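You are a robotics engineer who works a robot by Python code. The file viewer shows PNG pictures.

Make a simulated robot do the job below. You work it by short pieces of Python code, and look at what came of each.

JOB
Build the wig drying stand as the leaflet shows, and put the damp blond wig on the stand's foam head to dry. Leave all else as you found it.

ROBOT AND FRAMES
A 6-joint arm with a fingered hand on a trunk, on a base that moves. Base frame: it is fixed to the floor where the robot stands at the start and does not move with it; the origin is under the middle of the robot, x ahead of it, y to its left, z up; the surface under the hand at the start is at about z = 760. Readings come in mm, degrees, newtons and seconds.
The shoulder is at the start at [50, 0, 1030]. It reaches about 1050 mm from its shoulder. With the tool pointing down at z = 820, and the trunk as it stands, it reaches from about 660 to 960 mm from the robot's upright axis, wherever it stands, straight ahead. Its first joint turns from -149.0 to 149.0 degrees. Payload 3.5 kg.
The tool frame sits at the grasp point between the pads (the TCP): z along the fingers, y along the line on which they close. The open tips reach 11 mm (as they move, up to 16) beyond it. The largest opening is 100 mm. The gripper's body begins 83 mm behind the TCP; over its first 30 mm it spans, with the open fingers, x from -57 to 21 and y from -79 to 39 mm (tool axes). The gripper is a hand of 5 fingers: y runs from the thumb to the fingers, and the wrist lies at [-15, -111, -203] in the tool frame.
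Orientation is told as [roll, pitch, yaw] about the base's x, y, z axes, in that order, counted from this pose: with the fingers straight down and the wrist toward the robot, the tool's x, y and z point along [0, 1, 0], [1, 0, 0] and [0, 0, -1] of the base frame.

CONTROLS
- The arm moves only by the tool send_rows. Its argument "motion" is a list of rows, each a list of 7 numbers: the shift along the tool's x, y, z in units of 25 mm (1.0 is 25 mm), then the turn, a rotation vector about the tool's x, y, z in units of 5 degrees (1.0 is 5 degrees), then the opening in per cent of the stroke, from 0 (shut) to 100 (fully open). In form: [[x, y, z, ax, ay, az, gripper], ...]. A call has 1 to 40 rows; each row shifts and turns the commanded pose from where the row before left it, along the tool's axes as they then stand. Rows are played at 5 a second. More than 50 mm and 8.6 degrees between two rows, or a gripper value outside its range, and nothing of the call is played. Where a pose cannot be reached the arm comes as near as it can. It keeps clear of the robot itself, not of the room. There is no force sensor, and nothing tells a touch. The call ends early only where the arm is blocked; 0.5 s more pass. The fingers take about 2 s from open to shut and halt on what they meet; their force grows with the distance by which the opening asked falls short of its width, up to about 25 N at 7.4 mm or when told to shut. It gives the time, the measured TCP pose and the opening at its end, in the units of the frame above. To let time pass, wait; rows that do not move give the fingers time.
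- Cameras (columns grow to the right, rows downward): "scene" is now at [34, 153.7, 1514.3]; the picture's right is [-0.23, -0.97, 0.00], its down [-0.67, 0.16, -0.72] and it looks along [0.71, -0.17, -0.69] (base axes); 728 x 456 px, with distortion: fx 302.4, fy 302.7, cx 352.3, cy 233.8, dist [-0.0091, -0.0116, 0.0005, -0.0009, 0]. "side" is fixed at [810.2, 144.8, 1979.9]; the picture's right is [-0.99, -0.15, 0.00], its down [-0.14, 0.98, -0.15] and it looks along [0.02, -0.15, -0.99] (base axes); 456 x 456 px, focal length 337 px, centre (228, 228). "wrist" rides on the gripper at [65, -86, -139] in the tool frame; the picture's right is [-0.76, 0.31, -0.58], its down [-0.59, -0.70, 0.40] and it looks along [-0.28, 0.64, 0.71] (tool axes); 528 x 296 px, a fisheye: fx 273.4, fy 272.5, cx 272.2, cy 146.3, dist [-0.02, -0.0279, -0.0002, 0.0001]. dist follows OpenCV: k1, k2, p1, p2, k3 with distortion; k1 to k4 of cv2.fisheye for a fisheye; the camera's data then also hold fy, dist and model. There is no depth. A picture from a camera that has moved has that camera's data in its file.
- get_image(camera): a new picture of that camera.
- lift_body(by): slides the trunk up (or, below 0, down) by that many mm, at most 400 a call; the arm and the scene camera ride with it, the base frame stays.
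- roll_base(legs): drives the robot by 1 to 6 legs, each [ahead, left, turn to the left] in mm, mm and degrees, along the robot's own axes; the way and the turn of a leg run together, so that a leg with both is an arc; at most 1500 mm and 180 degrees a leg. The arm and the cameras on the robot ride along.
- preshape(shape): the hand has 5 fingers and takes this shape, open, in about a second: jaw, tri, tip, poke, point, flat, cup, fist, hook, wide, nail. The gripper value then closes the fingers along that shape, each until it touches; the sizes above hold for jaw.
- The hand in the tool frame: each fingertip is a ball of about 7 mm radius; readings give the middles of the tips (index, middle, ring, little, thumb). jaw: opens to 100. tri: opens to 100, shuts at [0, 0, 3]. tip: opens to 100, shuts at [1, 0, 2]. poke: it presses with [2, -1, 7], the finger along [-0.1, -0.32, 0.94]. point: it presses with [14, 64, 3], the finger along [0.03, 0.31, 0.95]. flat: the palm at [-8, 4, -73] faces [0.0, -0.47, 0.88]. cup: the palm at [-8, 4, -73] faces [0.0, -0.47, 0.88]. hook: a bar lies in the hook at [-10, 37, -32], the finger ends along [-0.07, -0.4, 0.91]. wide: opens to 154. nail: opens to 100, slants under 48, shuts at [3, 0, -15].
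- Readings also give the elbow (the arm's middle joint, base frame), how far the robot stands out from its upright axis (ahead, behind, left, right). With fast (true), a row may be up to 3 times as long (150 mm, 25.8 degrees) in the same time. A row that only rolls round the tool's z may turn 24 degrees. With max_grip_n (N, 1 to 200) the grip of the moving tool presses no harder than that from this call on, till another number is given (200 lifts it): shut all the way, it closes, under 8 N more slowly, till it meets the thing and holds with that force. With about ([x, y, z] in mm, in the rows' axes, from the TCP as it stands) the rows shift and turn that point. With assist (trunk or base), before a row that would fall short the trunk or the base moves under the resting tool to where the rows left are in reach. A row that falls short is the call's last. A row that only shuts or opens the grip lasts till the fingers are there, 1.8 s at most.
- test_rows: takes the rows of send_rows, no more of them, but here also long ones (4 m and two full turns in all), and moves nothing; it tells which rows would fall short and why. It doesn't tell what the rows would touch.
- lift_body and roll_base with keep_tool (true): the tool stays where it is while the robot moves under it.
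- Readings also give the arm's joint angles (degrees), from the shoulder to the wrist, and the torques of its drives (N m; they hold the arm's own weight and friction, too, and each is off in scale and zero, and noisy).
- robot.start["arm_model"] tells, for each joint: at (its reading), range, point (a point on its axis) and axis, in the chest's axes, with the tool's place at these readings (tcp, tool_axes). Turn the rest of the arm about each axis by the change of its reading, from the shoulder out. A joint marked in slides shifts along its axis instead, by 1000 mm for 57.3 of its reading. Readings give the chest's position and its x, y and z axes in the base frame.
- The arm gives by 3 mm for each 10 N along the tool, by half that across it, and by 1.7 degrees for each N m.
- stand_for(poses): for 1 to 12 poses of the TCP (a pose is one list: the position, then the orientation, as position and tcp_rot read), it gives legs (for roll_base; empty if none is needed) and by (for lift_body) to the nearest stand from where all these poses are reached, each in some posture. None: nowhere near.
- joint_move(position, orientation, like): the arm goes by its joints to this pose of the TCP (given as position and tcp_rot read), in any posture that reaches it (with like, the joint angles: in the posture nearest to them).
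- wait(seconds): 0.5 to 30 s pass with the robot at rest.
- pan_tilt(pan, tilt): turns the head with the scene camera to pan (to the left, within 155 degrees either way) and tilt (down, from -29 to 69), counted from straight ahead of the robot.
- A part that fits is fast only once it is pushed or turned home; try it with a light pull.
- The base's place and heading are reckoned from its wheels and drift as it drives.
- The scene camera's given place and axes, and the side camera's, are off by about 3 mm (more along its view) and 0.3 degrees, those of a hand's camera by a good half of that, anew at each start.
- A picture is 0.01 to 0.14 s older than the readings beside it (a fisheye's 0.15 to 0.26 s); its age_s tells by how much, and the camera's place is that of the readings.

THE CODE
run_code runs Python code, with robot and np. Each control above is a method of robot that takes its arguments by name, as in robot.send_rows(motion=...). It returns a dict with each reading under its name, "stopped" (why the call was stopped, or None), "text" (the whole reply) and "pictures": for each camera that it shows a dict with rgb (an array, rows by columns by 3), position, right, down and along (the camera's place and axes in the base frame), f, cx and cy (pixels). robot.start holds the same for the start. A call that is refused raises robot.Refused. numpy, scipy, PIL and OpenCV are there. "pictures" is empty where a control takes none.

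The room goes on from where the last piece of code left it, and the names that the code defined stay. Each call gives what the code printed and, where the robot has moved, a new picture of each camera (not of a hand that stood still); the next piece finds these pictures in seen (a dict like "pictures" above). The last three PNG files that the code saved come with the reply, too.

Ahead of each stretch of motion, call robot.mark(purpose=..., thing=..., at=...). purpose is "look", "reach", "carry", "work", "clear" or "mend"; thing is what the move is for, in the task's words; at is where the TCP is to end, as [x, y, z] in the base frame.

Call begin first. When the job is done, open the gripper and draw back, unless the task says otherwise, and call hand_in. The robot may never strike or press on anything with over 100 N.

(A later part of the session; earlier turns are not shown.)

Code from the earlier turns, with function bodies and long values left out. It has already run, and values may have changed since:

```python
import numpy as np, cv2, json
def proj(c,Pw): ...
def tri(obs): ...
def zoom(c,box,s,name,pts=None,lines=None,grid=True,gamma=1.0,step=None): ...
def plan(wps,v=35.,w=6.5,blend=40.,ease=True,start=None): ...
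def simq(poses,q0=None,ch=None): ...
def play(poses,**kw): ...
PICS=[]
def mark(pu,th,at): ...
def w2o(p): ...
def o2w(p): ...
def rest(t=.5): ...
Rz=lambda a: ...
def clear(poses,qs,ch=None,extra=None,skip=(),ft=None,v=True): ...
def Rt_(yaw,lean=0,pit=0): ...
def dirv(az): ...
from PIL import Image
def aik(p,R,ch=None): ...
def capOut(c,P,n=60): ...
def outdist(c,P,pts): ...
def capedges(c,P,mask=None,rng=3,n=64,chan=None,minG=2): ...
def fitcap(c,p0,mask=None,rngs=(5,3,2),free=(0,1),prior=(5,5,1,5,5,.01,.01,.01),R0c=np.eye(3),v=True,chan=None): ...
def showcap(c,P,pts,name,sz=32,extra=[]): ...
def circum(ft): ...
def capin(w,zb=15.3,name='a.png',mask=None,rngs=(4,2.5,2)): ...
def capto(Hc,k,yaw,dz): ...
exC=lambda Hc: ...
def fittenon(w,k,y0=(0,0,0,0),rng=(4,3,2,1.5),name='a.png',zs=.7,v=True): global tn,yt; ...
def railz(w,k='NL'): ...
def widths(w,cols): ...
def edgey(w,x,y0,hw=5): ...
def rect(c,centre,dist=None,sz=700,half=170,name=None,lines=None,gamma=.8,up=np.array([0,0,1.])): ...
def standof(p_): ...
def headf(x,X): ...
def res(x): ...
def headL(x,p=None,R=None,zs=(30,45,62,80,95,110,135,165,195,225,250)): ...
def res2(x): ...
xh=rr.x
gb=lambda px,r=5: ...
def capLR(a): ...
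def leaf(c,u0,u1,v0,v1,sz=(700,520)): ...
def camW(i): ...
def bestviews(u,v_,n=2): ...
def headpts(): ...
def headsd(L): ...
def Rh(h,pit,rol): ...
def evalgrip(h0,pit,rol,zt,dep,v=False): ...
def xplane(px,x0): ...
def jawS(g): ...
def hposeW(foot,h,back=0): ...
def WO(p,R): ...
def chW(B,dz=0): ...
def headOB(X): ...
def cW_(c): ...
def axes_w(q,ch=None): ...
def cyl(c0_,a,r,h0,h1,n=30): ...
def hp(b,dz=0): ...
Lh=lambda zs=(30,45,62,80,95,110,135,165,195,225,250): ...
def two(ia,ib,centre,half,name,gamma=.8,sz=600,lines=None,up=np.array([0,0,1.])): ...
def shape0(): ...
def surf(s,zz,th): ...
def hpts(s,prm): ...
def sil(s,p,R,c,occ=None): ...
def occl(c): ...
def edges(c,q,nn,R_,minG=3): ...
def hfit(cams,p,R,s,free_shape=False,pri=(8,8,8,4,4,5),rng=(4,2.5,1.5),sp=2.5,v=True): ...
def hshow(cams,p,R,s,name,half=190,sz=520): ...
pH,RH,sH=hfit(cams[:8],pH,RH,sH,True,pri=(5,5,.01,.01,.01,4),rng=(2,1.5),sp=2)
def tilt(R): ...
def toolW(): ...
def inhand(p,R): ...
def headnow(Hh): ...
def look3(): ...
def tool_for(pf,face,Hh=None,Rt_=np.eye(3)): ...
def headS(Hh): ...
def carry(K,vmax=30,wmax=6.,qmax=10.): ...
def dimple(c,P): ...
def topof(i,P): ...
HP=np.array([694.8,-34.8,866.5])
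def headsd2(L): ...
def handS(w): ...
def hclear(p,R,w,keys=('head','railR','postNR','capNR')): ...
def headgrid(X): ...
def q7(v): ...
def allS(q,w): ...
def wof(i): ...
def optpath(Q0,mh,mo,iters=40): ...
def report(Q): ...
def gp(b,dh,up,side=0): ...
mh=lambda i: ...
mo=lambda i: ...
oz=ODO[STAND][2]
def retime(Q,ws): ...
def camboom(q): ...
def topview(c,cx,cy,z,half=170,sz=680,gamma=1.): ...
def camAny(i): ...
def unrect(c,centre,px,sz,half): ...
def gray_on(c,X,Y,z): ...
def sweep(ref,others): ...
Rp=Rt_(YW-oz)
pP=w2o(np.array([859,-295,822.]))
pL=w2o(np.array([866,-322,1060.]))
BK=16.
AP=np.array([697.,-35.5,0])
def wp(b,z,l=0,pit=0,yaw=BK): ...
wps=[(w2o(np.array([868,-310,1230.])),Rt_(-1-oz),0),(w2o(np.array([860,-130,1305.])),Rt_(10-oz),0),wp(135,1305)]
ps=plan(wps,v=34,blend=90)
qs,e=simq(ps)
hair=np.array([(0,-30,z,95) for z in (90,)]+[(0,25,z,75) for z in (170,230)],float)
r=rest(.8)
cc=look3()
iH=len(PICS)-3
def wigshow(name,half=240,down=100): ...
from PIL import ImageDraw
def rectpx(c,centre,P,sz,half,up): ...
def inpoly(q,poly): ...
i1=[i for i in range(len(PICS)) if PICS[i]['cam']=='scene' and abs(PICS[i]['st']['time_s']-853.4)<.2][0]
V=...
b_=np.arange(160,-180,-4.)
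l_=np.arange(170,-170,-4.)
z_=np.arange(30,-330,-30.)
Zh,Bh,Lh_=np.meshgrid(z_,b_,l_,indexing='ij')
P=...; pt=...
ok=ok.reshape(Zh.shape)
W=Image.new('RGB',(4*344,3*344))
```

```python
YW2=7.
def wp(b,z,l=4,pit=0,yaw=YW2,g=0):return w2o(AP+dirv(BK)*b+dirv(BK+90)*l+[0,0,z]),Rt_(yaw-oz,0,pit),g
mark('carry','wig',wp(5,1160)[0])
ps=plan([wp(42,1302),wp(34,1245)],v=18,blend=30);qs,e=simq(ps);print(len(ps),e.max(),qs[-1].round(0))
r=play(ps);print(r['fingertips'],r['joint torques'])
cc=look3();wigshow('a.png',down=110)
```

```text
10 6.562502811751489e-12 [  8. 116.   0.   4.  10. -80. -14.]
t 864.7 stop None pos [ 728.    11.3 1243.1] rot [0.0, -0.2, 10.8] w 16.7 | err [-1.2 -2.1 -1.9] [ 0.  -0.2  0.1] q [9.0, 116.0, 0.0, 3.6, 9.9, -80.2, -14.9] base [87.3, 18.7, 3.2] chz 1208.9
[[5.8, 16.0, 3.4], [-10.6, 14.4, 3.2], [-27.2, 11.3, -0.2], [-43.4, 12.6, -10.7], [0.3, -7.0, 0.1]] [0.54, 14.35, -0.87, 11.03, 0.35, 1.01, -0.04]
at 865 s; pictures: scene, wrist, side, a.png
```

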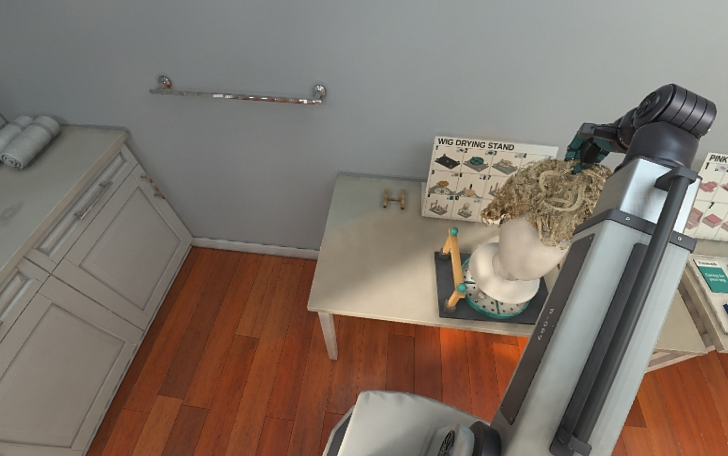

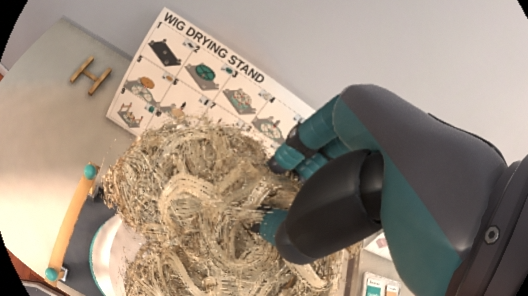

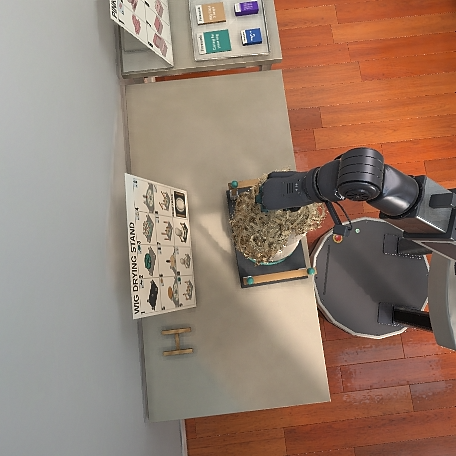

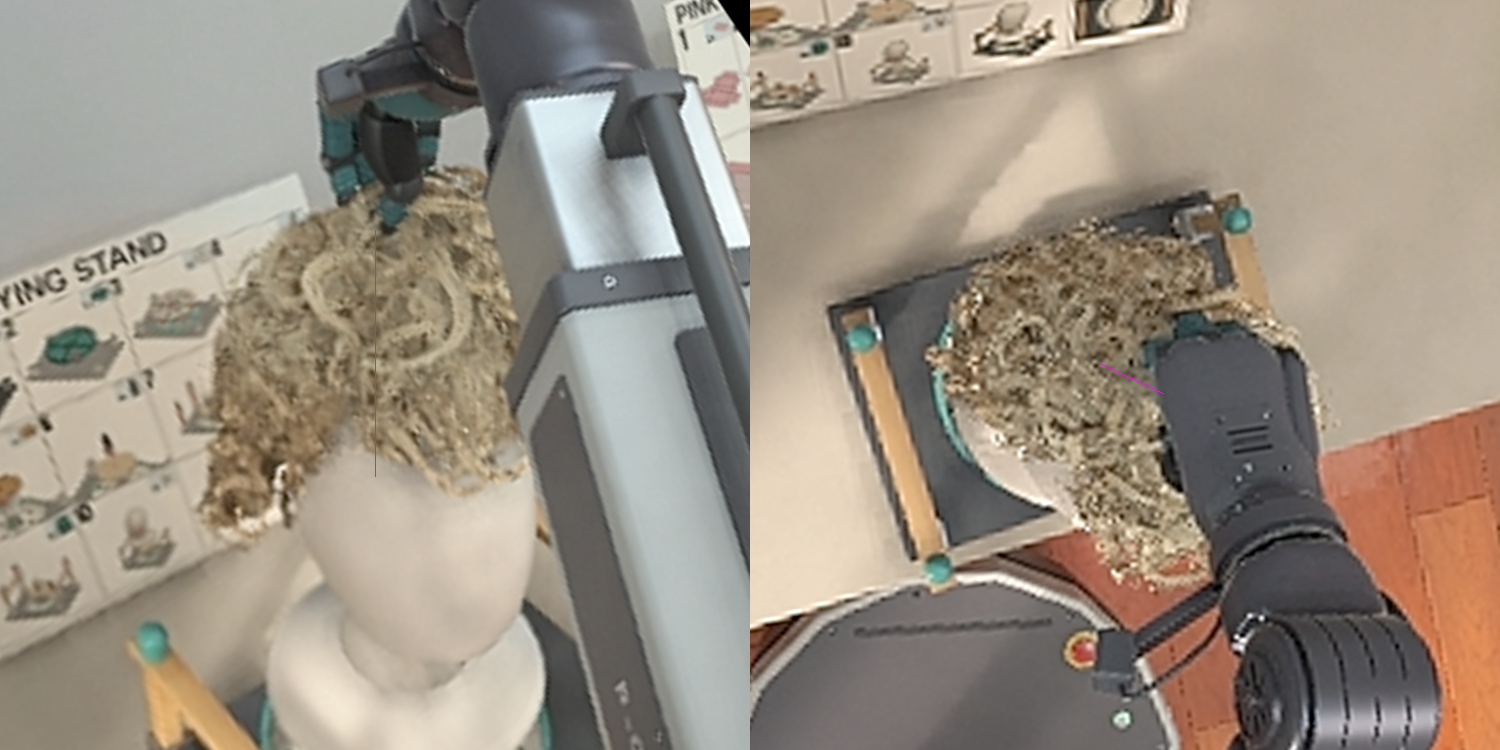

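```python
ps=plan([wp(24,1195)],v=14);qs,e=simq(ps);print(len(ps),e.max(),qs[-1].round(1))
r=play(ps);print(r['fingertips'],r['joint torques'])
cc=look3();wigshow('a.png',down=80)
S=sil(sH,HP+[0,0,1],Rz(196),cc[0])
def wigshow2(name):
    W=Image.new('RGB',(1500,750));Lh2=headL(xh,HP,Rz(196),zs=(135,195,250))[:3]
    for k in (0,1):W.paste(rect(cc[k],HP+[0,0,220],sz=750,half=210,up=np.array([1.,0,0]) if k else np.array([0,0,1.]),lines=Lh2),(750*k,0))
    W.save(name)
wigshow2('a.png')
```

```text
6 4.4992371955760245e-12 [  9.  111.6   0.    2.   10.  -75.9 -15.6]
t 867.7 stop None pos [ 716.8    8.5 1195.2] rot [0.0, -0.2, 10.8] w 16.7 | err [-2.9 -1.5  0.2] [ 0.  -0.2  0.1] q [9.6, 111.5, 0.0, 2.0, 10.4, -75.9, -16.3] base [87.3, 18.7, 3.2] chz 1208.9
[[5.8, 16.0, 3.4], [-10.6, 14.4, 3.2], [-27.2, 11.3, -0.2], [-43.4, 12.6, -10.7], [0.3, -7.0, 0.1]] [0.18, 13.52, -0.83, 8.73, 0.21, 0.91, -0.02]
at 868 s; pictures: scene, wrist, side, a.png
```

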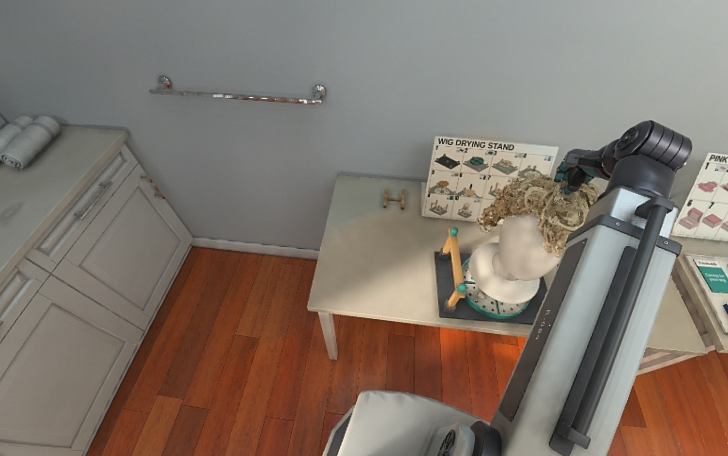

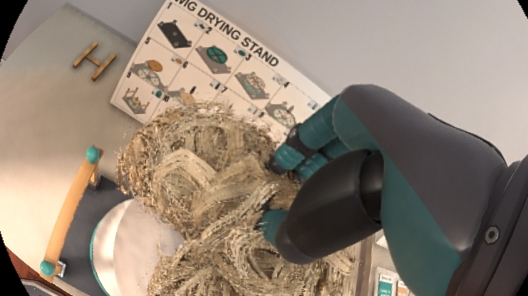

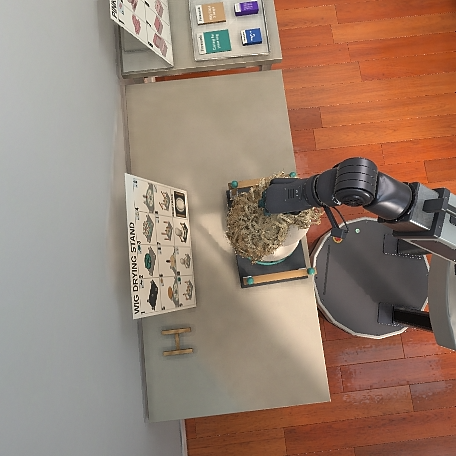

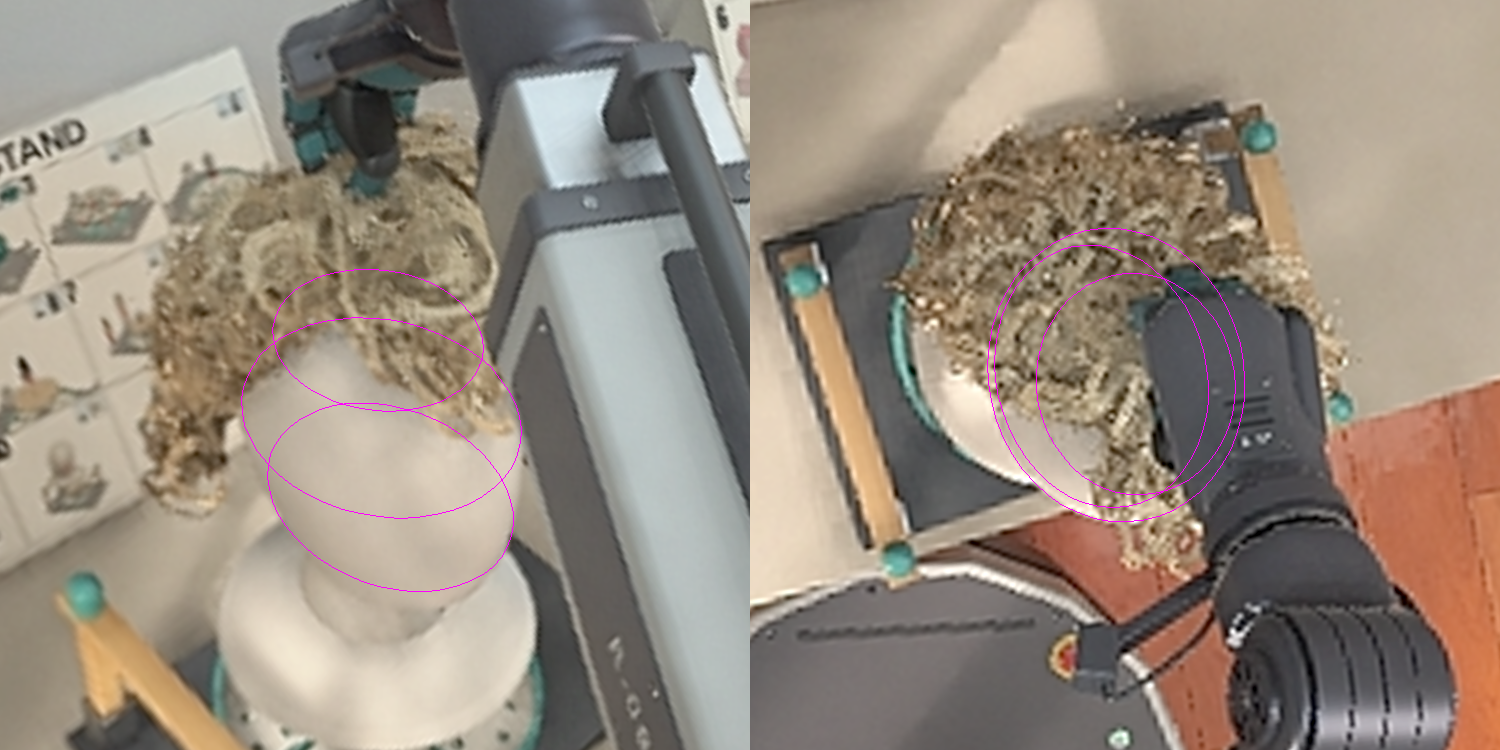

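```python
n=len(PICS)
W=Image.new('RGB',(1500,750))
for k,i in enumerate((n-6,n-3)):W.paste(rect(cW_(PICS[i]),HP+[0,0,270],sz=750,half=150,gamma=1.0),(750*k,0))
W.save('a.png')
W=Image.new('RGB',(1500,750))
for k,i in enumerate((n-4,n-1)):W.paste(rect(cW_(PICS[i]),HP+[0,20,270],sz=750,half=170,gamma=1.0,up=dirv(16),lines=headL(xh,HP,Rz(196),zs=(195,250,270))[:3]),(750*k,0))
W.save('b.png')
W=Image.new('RGB',(1500,750))
for k,i in enumerate((n-5,n-2)):W.paste(rect(cW_(PICS[i]),HP+[0,0,270],sz=750,half=190,gamma=1.0,up=dirv(16),lines=headL(xh,HP,Rz(196),zs=(195,250,270))[:3]),(750*k,0))
W.save('c.png')
```

```text
at 868 s; pictures: a.png, b.png, c.png
```

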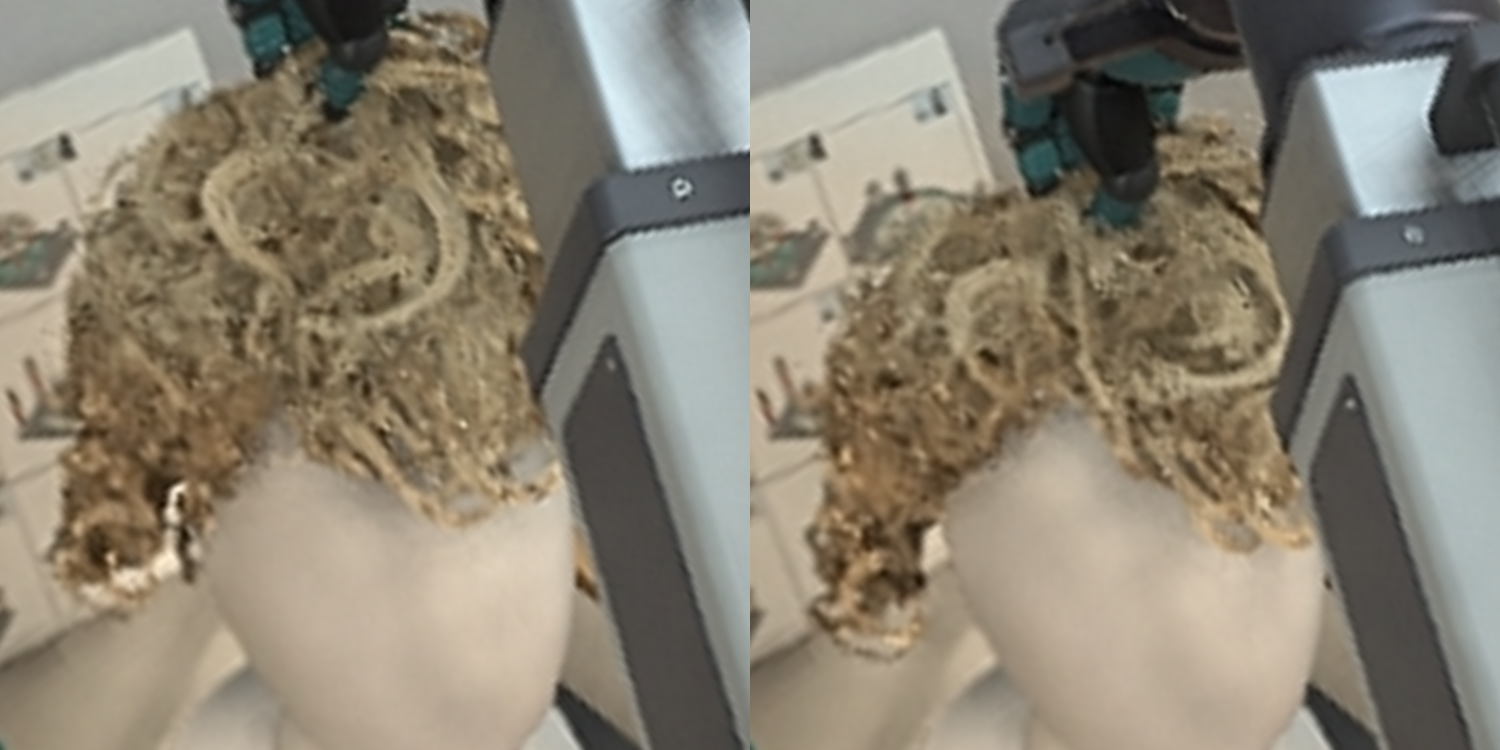

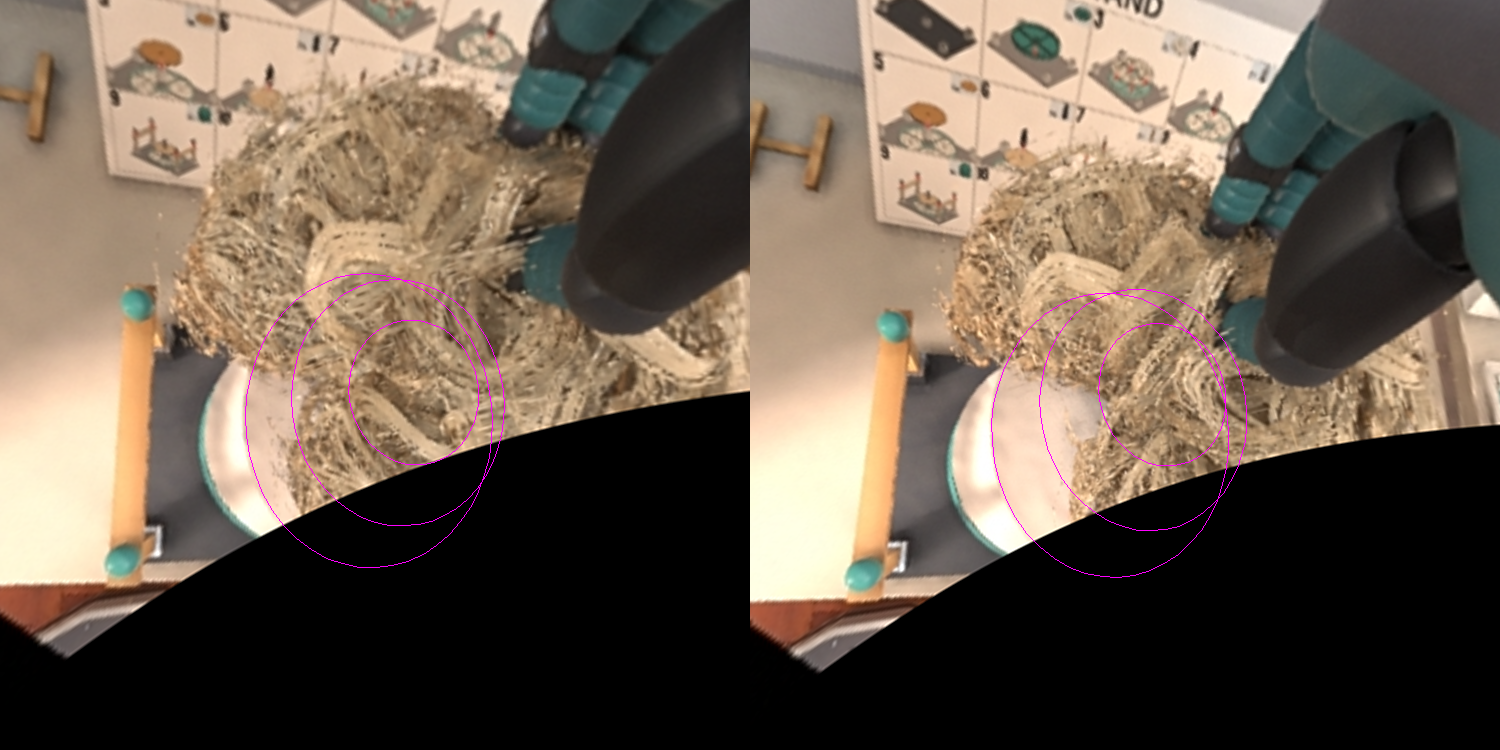

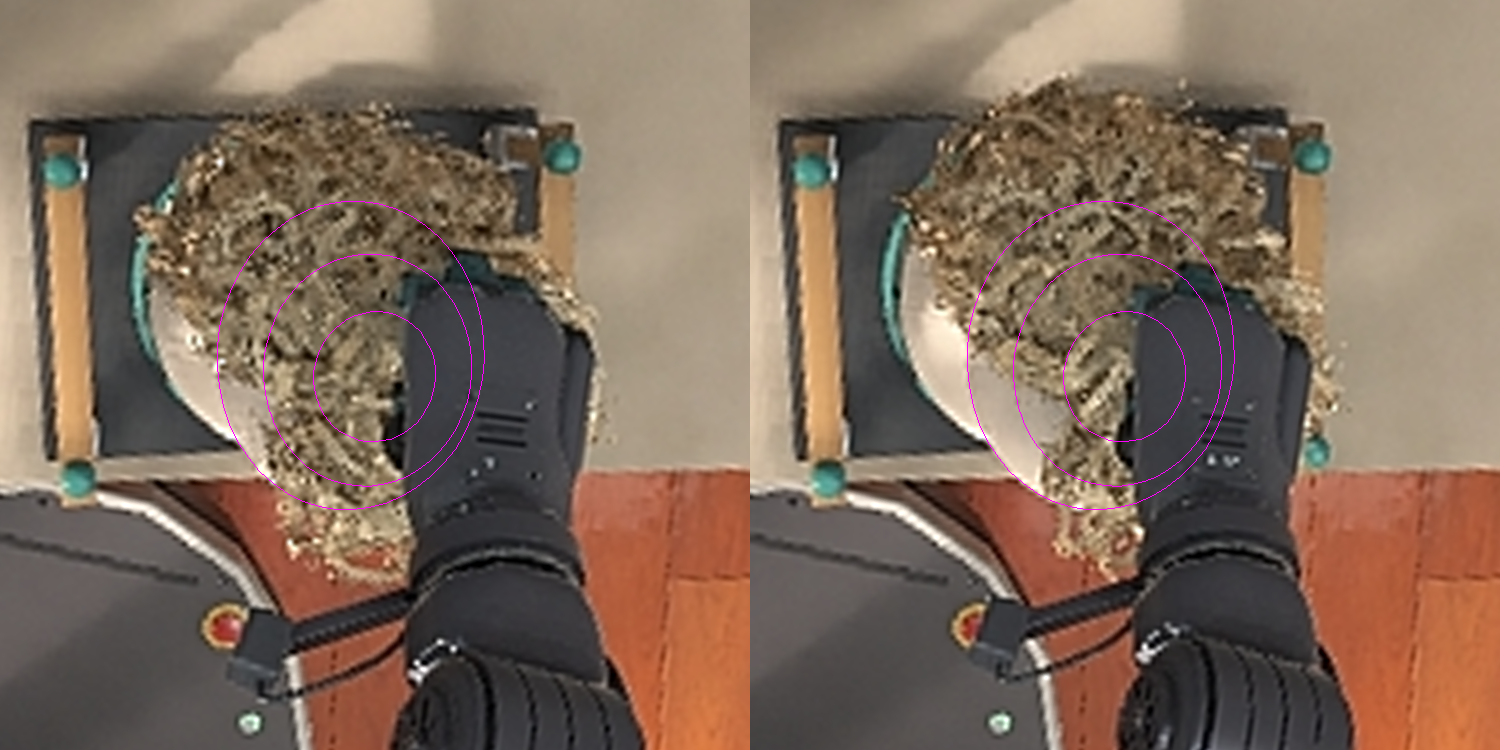

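```python
ps=plan([wp(18,1256,pit=-5),wp(-36,1260,l=6,pit=-16)],v=17,w=4,blend=25);qs,e=simq(ps);print(len(ps),e.max(),qs[-1].round(1),camboom(qs[-1]))
for b,z,pit in((-40,1200,-16),(-40,1200,-20),(-20,1170,-16),(0,1152,-5)):
    p,R,_=wp(b,z,4,pit);q=aik(p,R)[1][0];print(b,z,pit,q.round(1),camboom(q))
mark('mend','wig',ps[-1][0])
r=play(ps);print(r['fingertips'],r['joint torques'])
cc=look3()
def wig3(name):
    W=Image.new('RGB',(1800,600));Lh2=headL(xh,HP,Rz(196),zs=(195,250,270))[:3]
    W.paste(rect(cc[0],HP+[0,0,250],sz=600,half=175,gamma=1.0),(0,0))
    for k in (1,2):W.paste(rect(cc[k],HP+[0,0,270],sz=600,half=190,gamma=1.0,up=dirv(16),lines=Lh2),(600*k,0))
    W.save(name)
wig3('a.png')
```

```text
9 3.240646416009843e-11 [  9.8 119.9   0.    4.3   6.1 -99.7 -15. ] 96
-40 1200 -16 [ 10.3 114.3   0.    2.6   6.2 -94.1 -16.1] 100
-40 1200 -20 [  9.7 113.9   0.    3.5   4.9 -97.6 -15.7] 97
-20 1170 -16 [  9.2 110.5   0.    2.9   5.8 -90.3 -15.5] 103
0 1152 -5 [  9.6 108.    0.    1.1   9.1 -77.3 -16.5] 113
t 869.9 stop None pos [ 661.6   -9.9 1260.6] rot [-0.1, 15.8, 10.5] w 15.2 | err [-1.  -1.6  0.6] [-0.1 -0.2 -0.1] q [10.2, 119.9, 0.0, 4.3, 6.2, -99.6, -15.3] base [87.3, 18.7, 3.2] chz 1208.9
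[[5.8, 16.0, 3.4], [-11.4, 12.7, 5.0], [-27.2, 11.3, -0.2], [-43.4, 12.6, -10.7], [0.7, -7.7, 1.4]] [0.4, 14.0, -0.91, 12.65, 0.12, 0.51, -0.06]
at 870 s; pictures: scene, wrist, side, a.png
```

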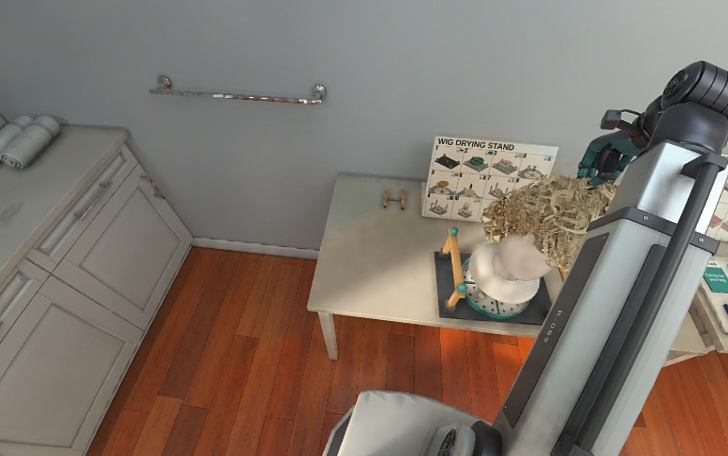

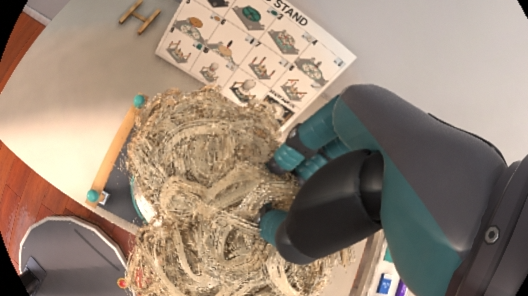

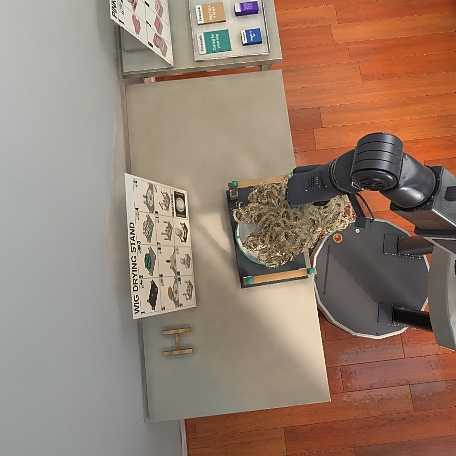

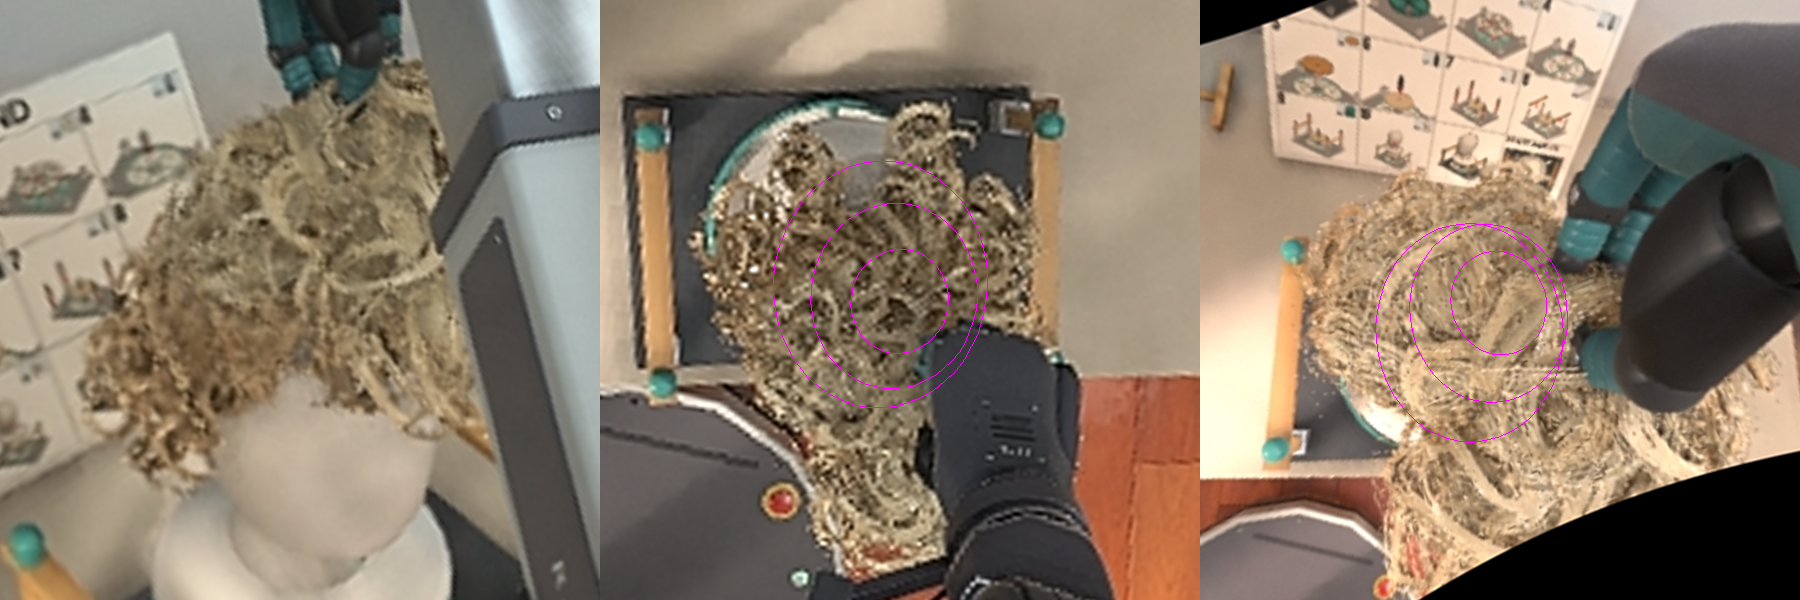

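```python
def unrect2(c,centre,px,sz,half,up):
    o=np.array(c['position']);a=centre-o;a/=np.linalg.norm(a);r_=np.cross(a,up);r_/=np.linalg.norm(r_);dn=np.cross(a,r_)
    return proj(c,[centre+(px[0]/sz*2-1)*half*r_+(px[1]/sz*2-1)*half*dn])[0]
def blz(P):d=P-AP;return np.array([d@dirv(BK),d@dirv(BK+90),P[2]-HP[2]]).round()
obs=[(cc[0],unrect2(cc[0],HP+[0,0,250],(300,355),600,175,np.array([0,0,1.]))),(cc[1],unrect2(cc[1],HP+[0,0,270],(212,450),600,190,dirv(16))),(cc[2],unrect2(cc[2],HP+[0,0,270],(225,418),600,190,dirv(16)))]
for o_ in (obs,obs[:2],[obs[0],obs[2]]):X,e=tri(o_);print(blz(X),e.round())
print(blz(toolW()[0]))
rect(cc[0],HP+[0,0,250],sz=900,half=160,gamma=1.0,name='a.png',lines=headL(xh,HP,Rz(196),zs=(195,250))[:2])
rect(cc[1],HP+[0,0,270],sz=900,half=190,gamma=1.0,up=dirv(16),name='b.png')
```

```text
[-80.  59. 303.] [ 7.  8. 11.]
[-85.  65. 307.] [4. 4.]
[-71.  52. 288.] [5. 5.]
[-37.   5. 394.]
at 870 s; pictures: a.png, b.png
```

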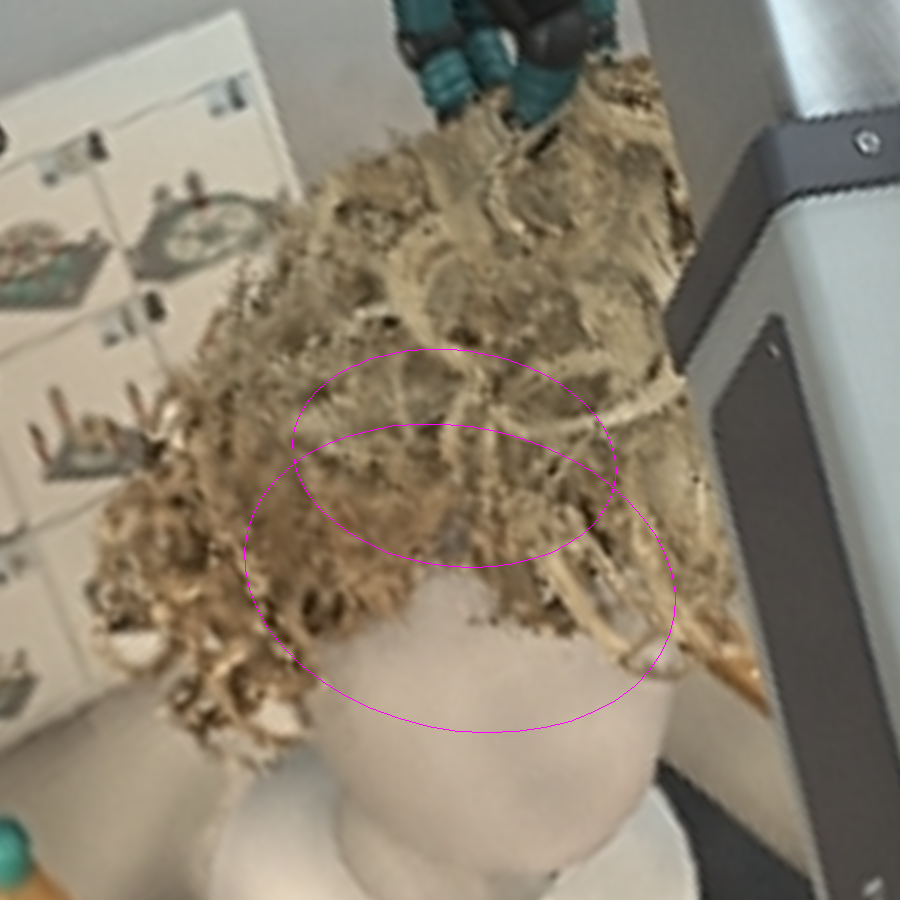

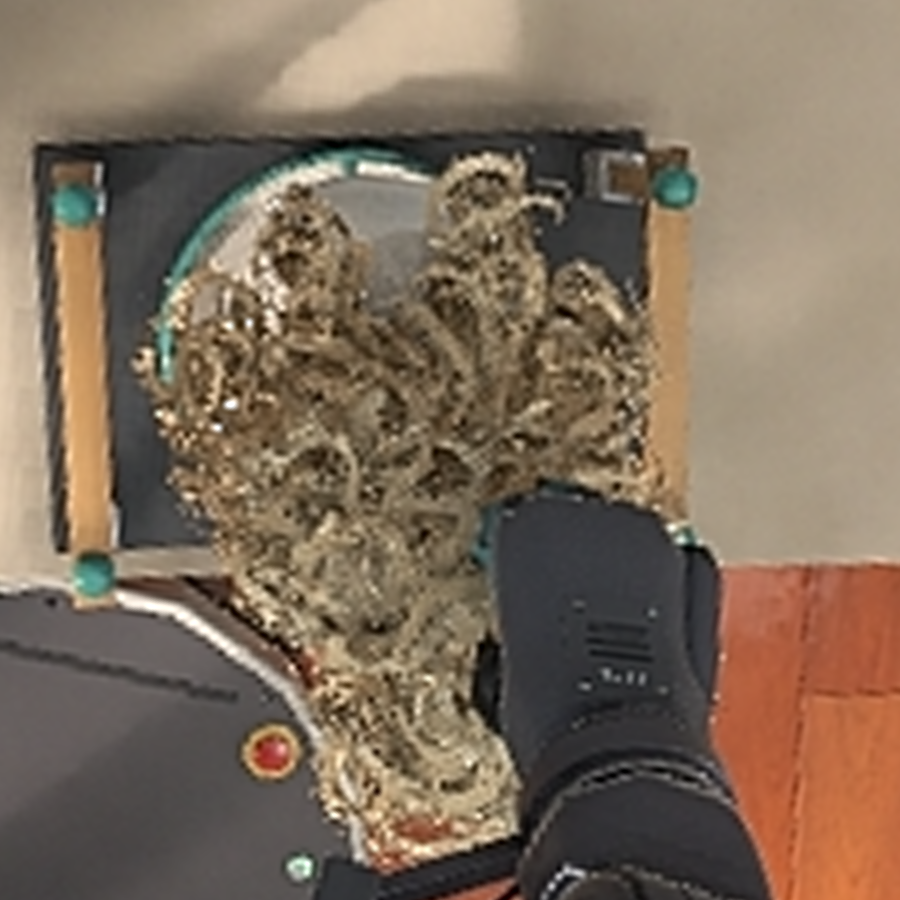

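```python
mark('carry','wig',wp(0,1155)[0])
ps=plan([wp(-20,1206,l=2,pit=-12)],v=12,w=3);qs,e=simq(ps);print(len(ps),e.max(),qs[-1].round(1))
r=play(ps);print(r['fingertips'],r['joint torques'])
cc=look3();wig3('a.png')
```

```text
7 2.8685028087357548e-11 [  9.9 114.4   0.    2.8   7.1 -90.4 -15.7]
t 872.0 stop None pos [ 676.9   -6.3 1205.7] rot [-0.2, 11.9, 10.6] w 13.0 | err [-2.1  0.4 -0.3] [-0.2 -0.1 -0. ] q [10.3, 114.4, 0.0, 2.8, 7.2, -90.4, -16.0] base [87.3, 18.7, 3.2] chz 1208.9
[[5.7, 15.1, 2.6], [-11.4, 12.7, 5.0], [-26.8, 8.9, 1.5], [-42.6, 10.4, -10.9], [1.5, -7.0, 1.2]] [-0.21, 13.62, -0.86, 10.05, 0.15, 0.77, 0.02]
at 872 s; pictures: scene, wrist, side, a.png
```

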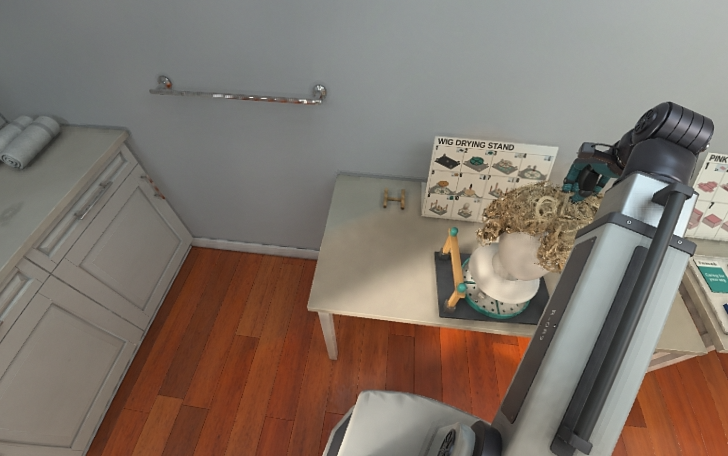

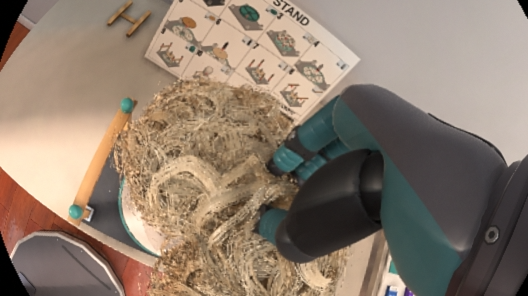

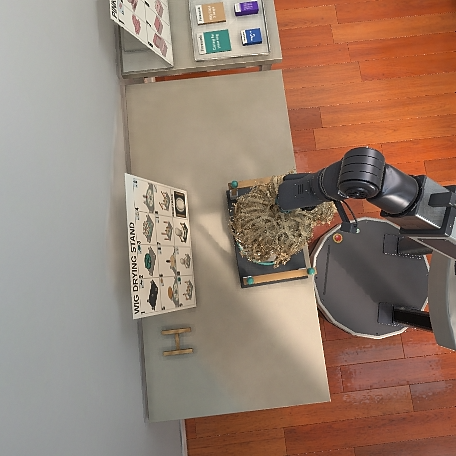

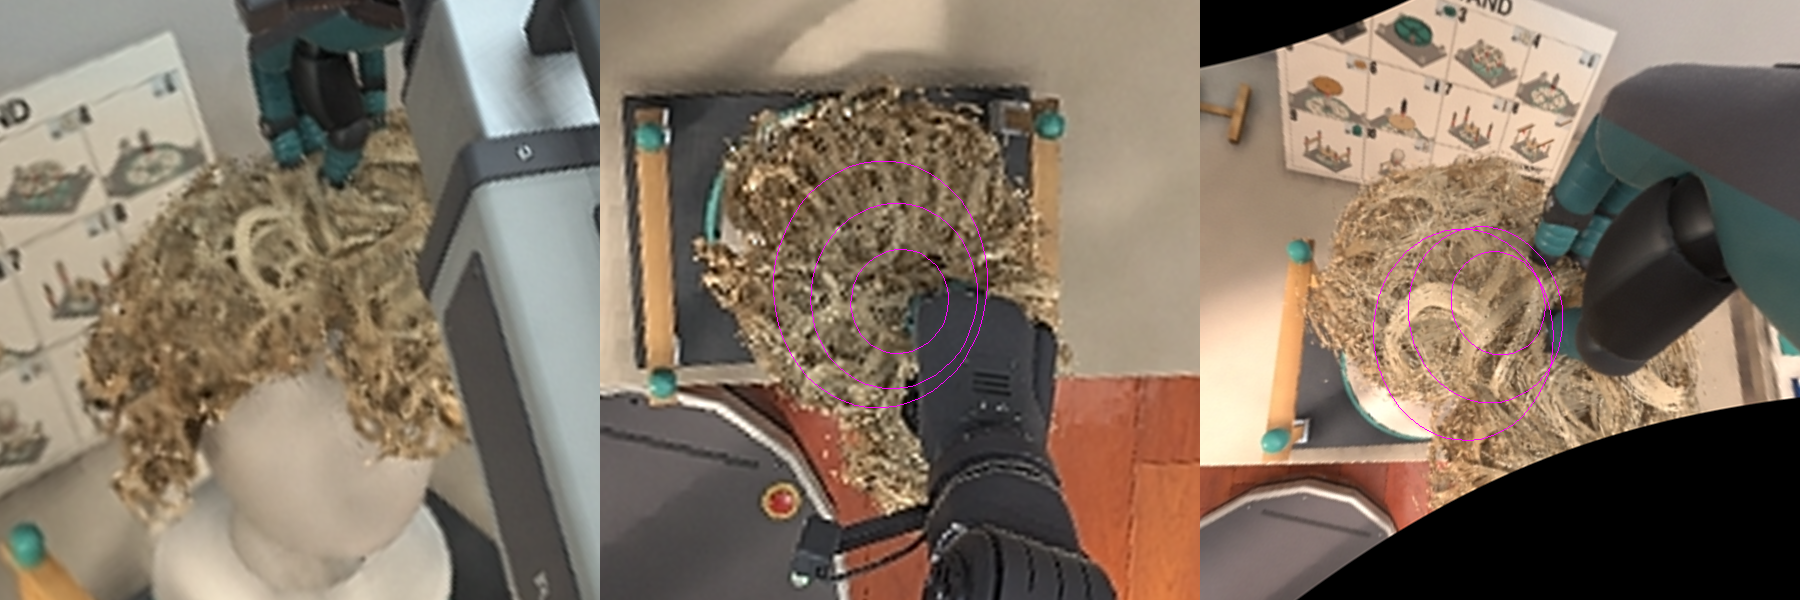

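```python
obs=[(cc[0],unrect2(cc[0],HP+[0,0,250],(333,338),600,175,np.array([0,0,1.]))),(cc[1],unrect2(cc[1],HP+[0,0,270],(245,418),600,190,dirv(16))),(cc[2],unrect2(cc[2],HP+[0,0,270],(262,408),600,190,dirv(16)))]
for o_ in (obs,obs[:2],[obs[0],obs[2]]):X,e=tri(o_);print(blz(X),e.round())
print(blz(toolW()[0]))
rect(cc[0],HP+[0,0,250],sz=900,half=160,gamma=1.0,name='a.png',lines=headL(xh,HP,Rz(196),zs=(195,250))[:2])
rect(cc[1],HP+[0,0,270],sz=900,half=190,gamma=1.0,up=dirv(16),name='b.png')
zoom(cc[2],(60,50,400,296),3.2,'c.png',grid=False)
```

```text
[-70.  35. 290.] [2. 5. 6.]
[-72.  39. 291.] [1. 1.]
[-66.  29. 283.] [2. 2.]
[-22.   3. 339.]
at 872 s; pictures: a.png, b.png, c.png
```

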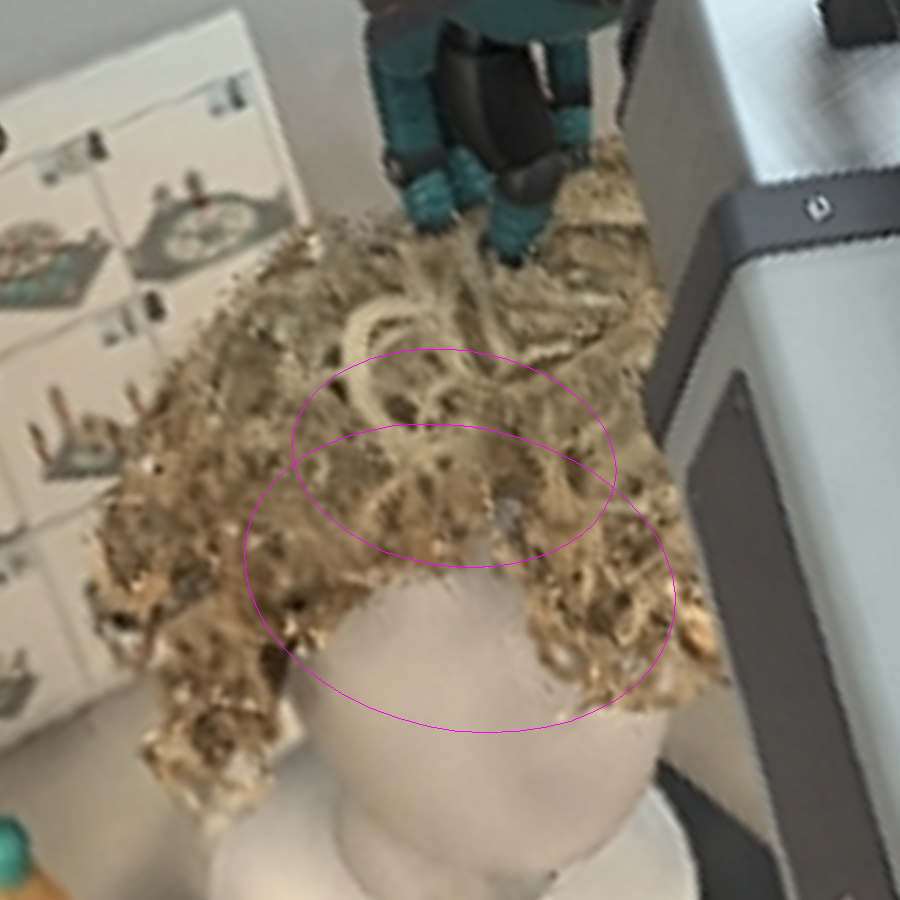

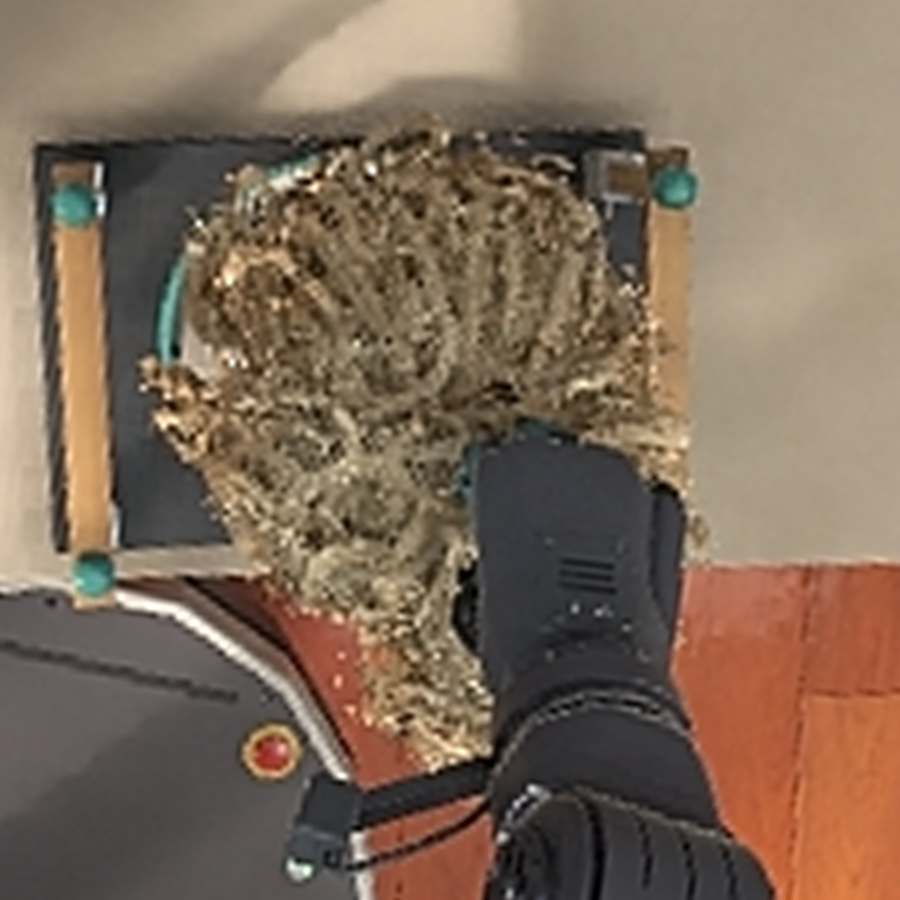

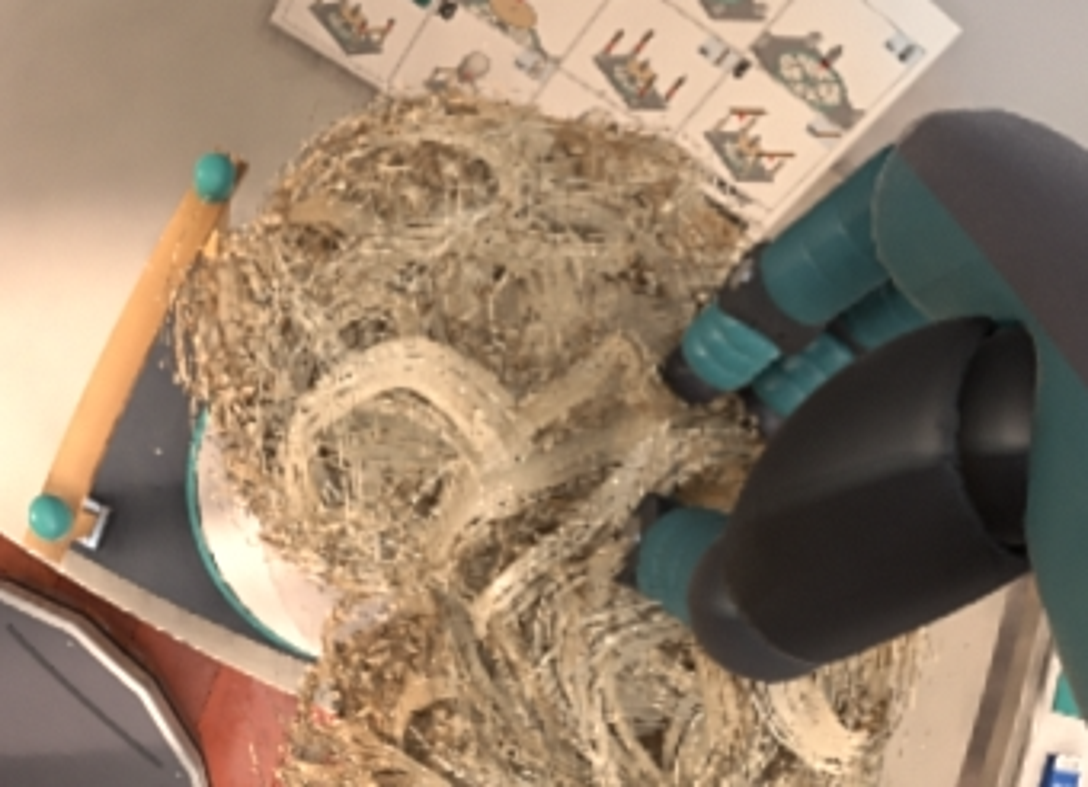

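```python
ps=plan([wp(-10,1172,l=2,pit=-9)],v=10,w=3);qs,e=simq(ps);print(len(ps),e.max(),qs[-1].round(1))
r=play(ps);print(r['fingertips'],r['joint torques'])
cc=look3();wig3('a.png')
rect(cc[0],HP+[0,0,250],sz=900,half=160,gamma=1.0,name='b.png',lines=headL(xh,HP,Rz(196),zs=(195,250))[:2])
```

```text
6 8.822678329355563e-11 [  9.8 110.6   0.    1.9   7.9 -83.7 -16.1]
t 874.2 stop None pos [ 688.2   -3.9 1174.3] rot [-0.1, 9.2, 10.6] w 13.0 | err [-0.2 -0.6  2.3] [-0.1  0.2 -0. ] q [10.1, 110.7, 0.0, 2.0, 8.1, -84.0, -16.4] base [87.3, 18.7, 3.2] chz 1208.9
[[6.3, 16.0, 2.9], [-11.4, 12.7, 5.0], [-26.8, 8.9, 1.5], [-42.6, 10.4, -10.9], [1.5, -7.0, 1.2]] [0.07, 13.04, -0.86, 8.11, 0.24, 0.77, 0.0]
at 874 s; pictures: scene, wrist, side, a.png, b.png
```

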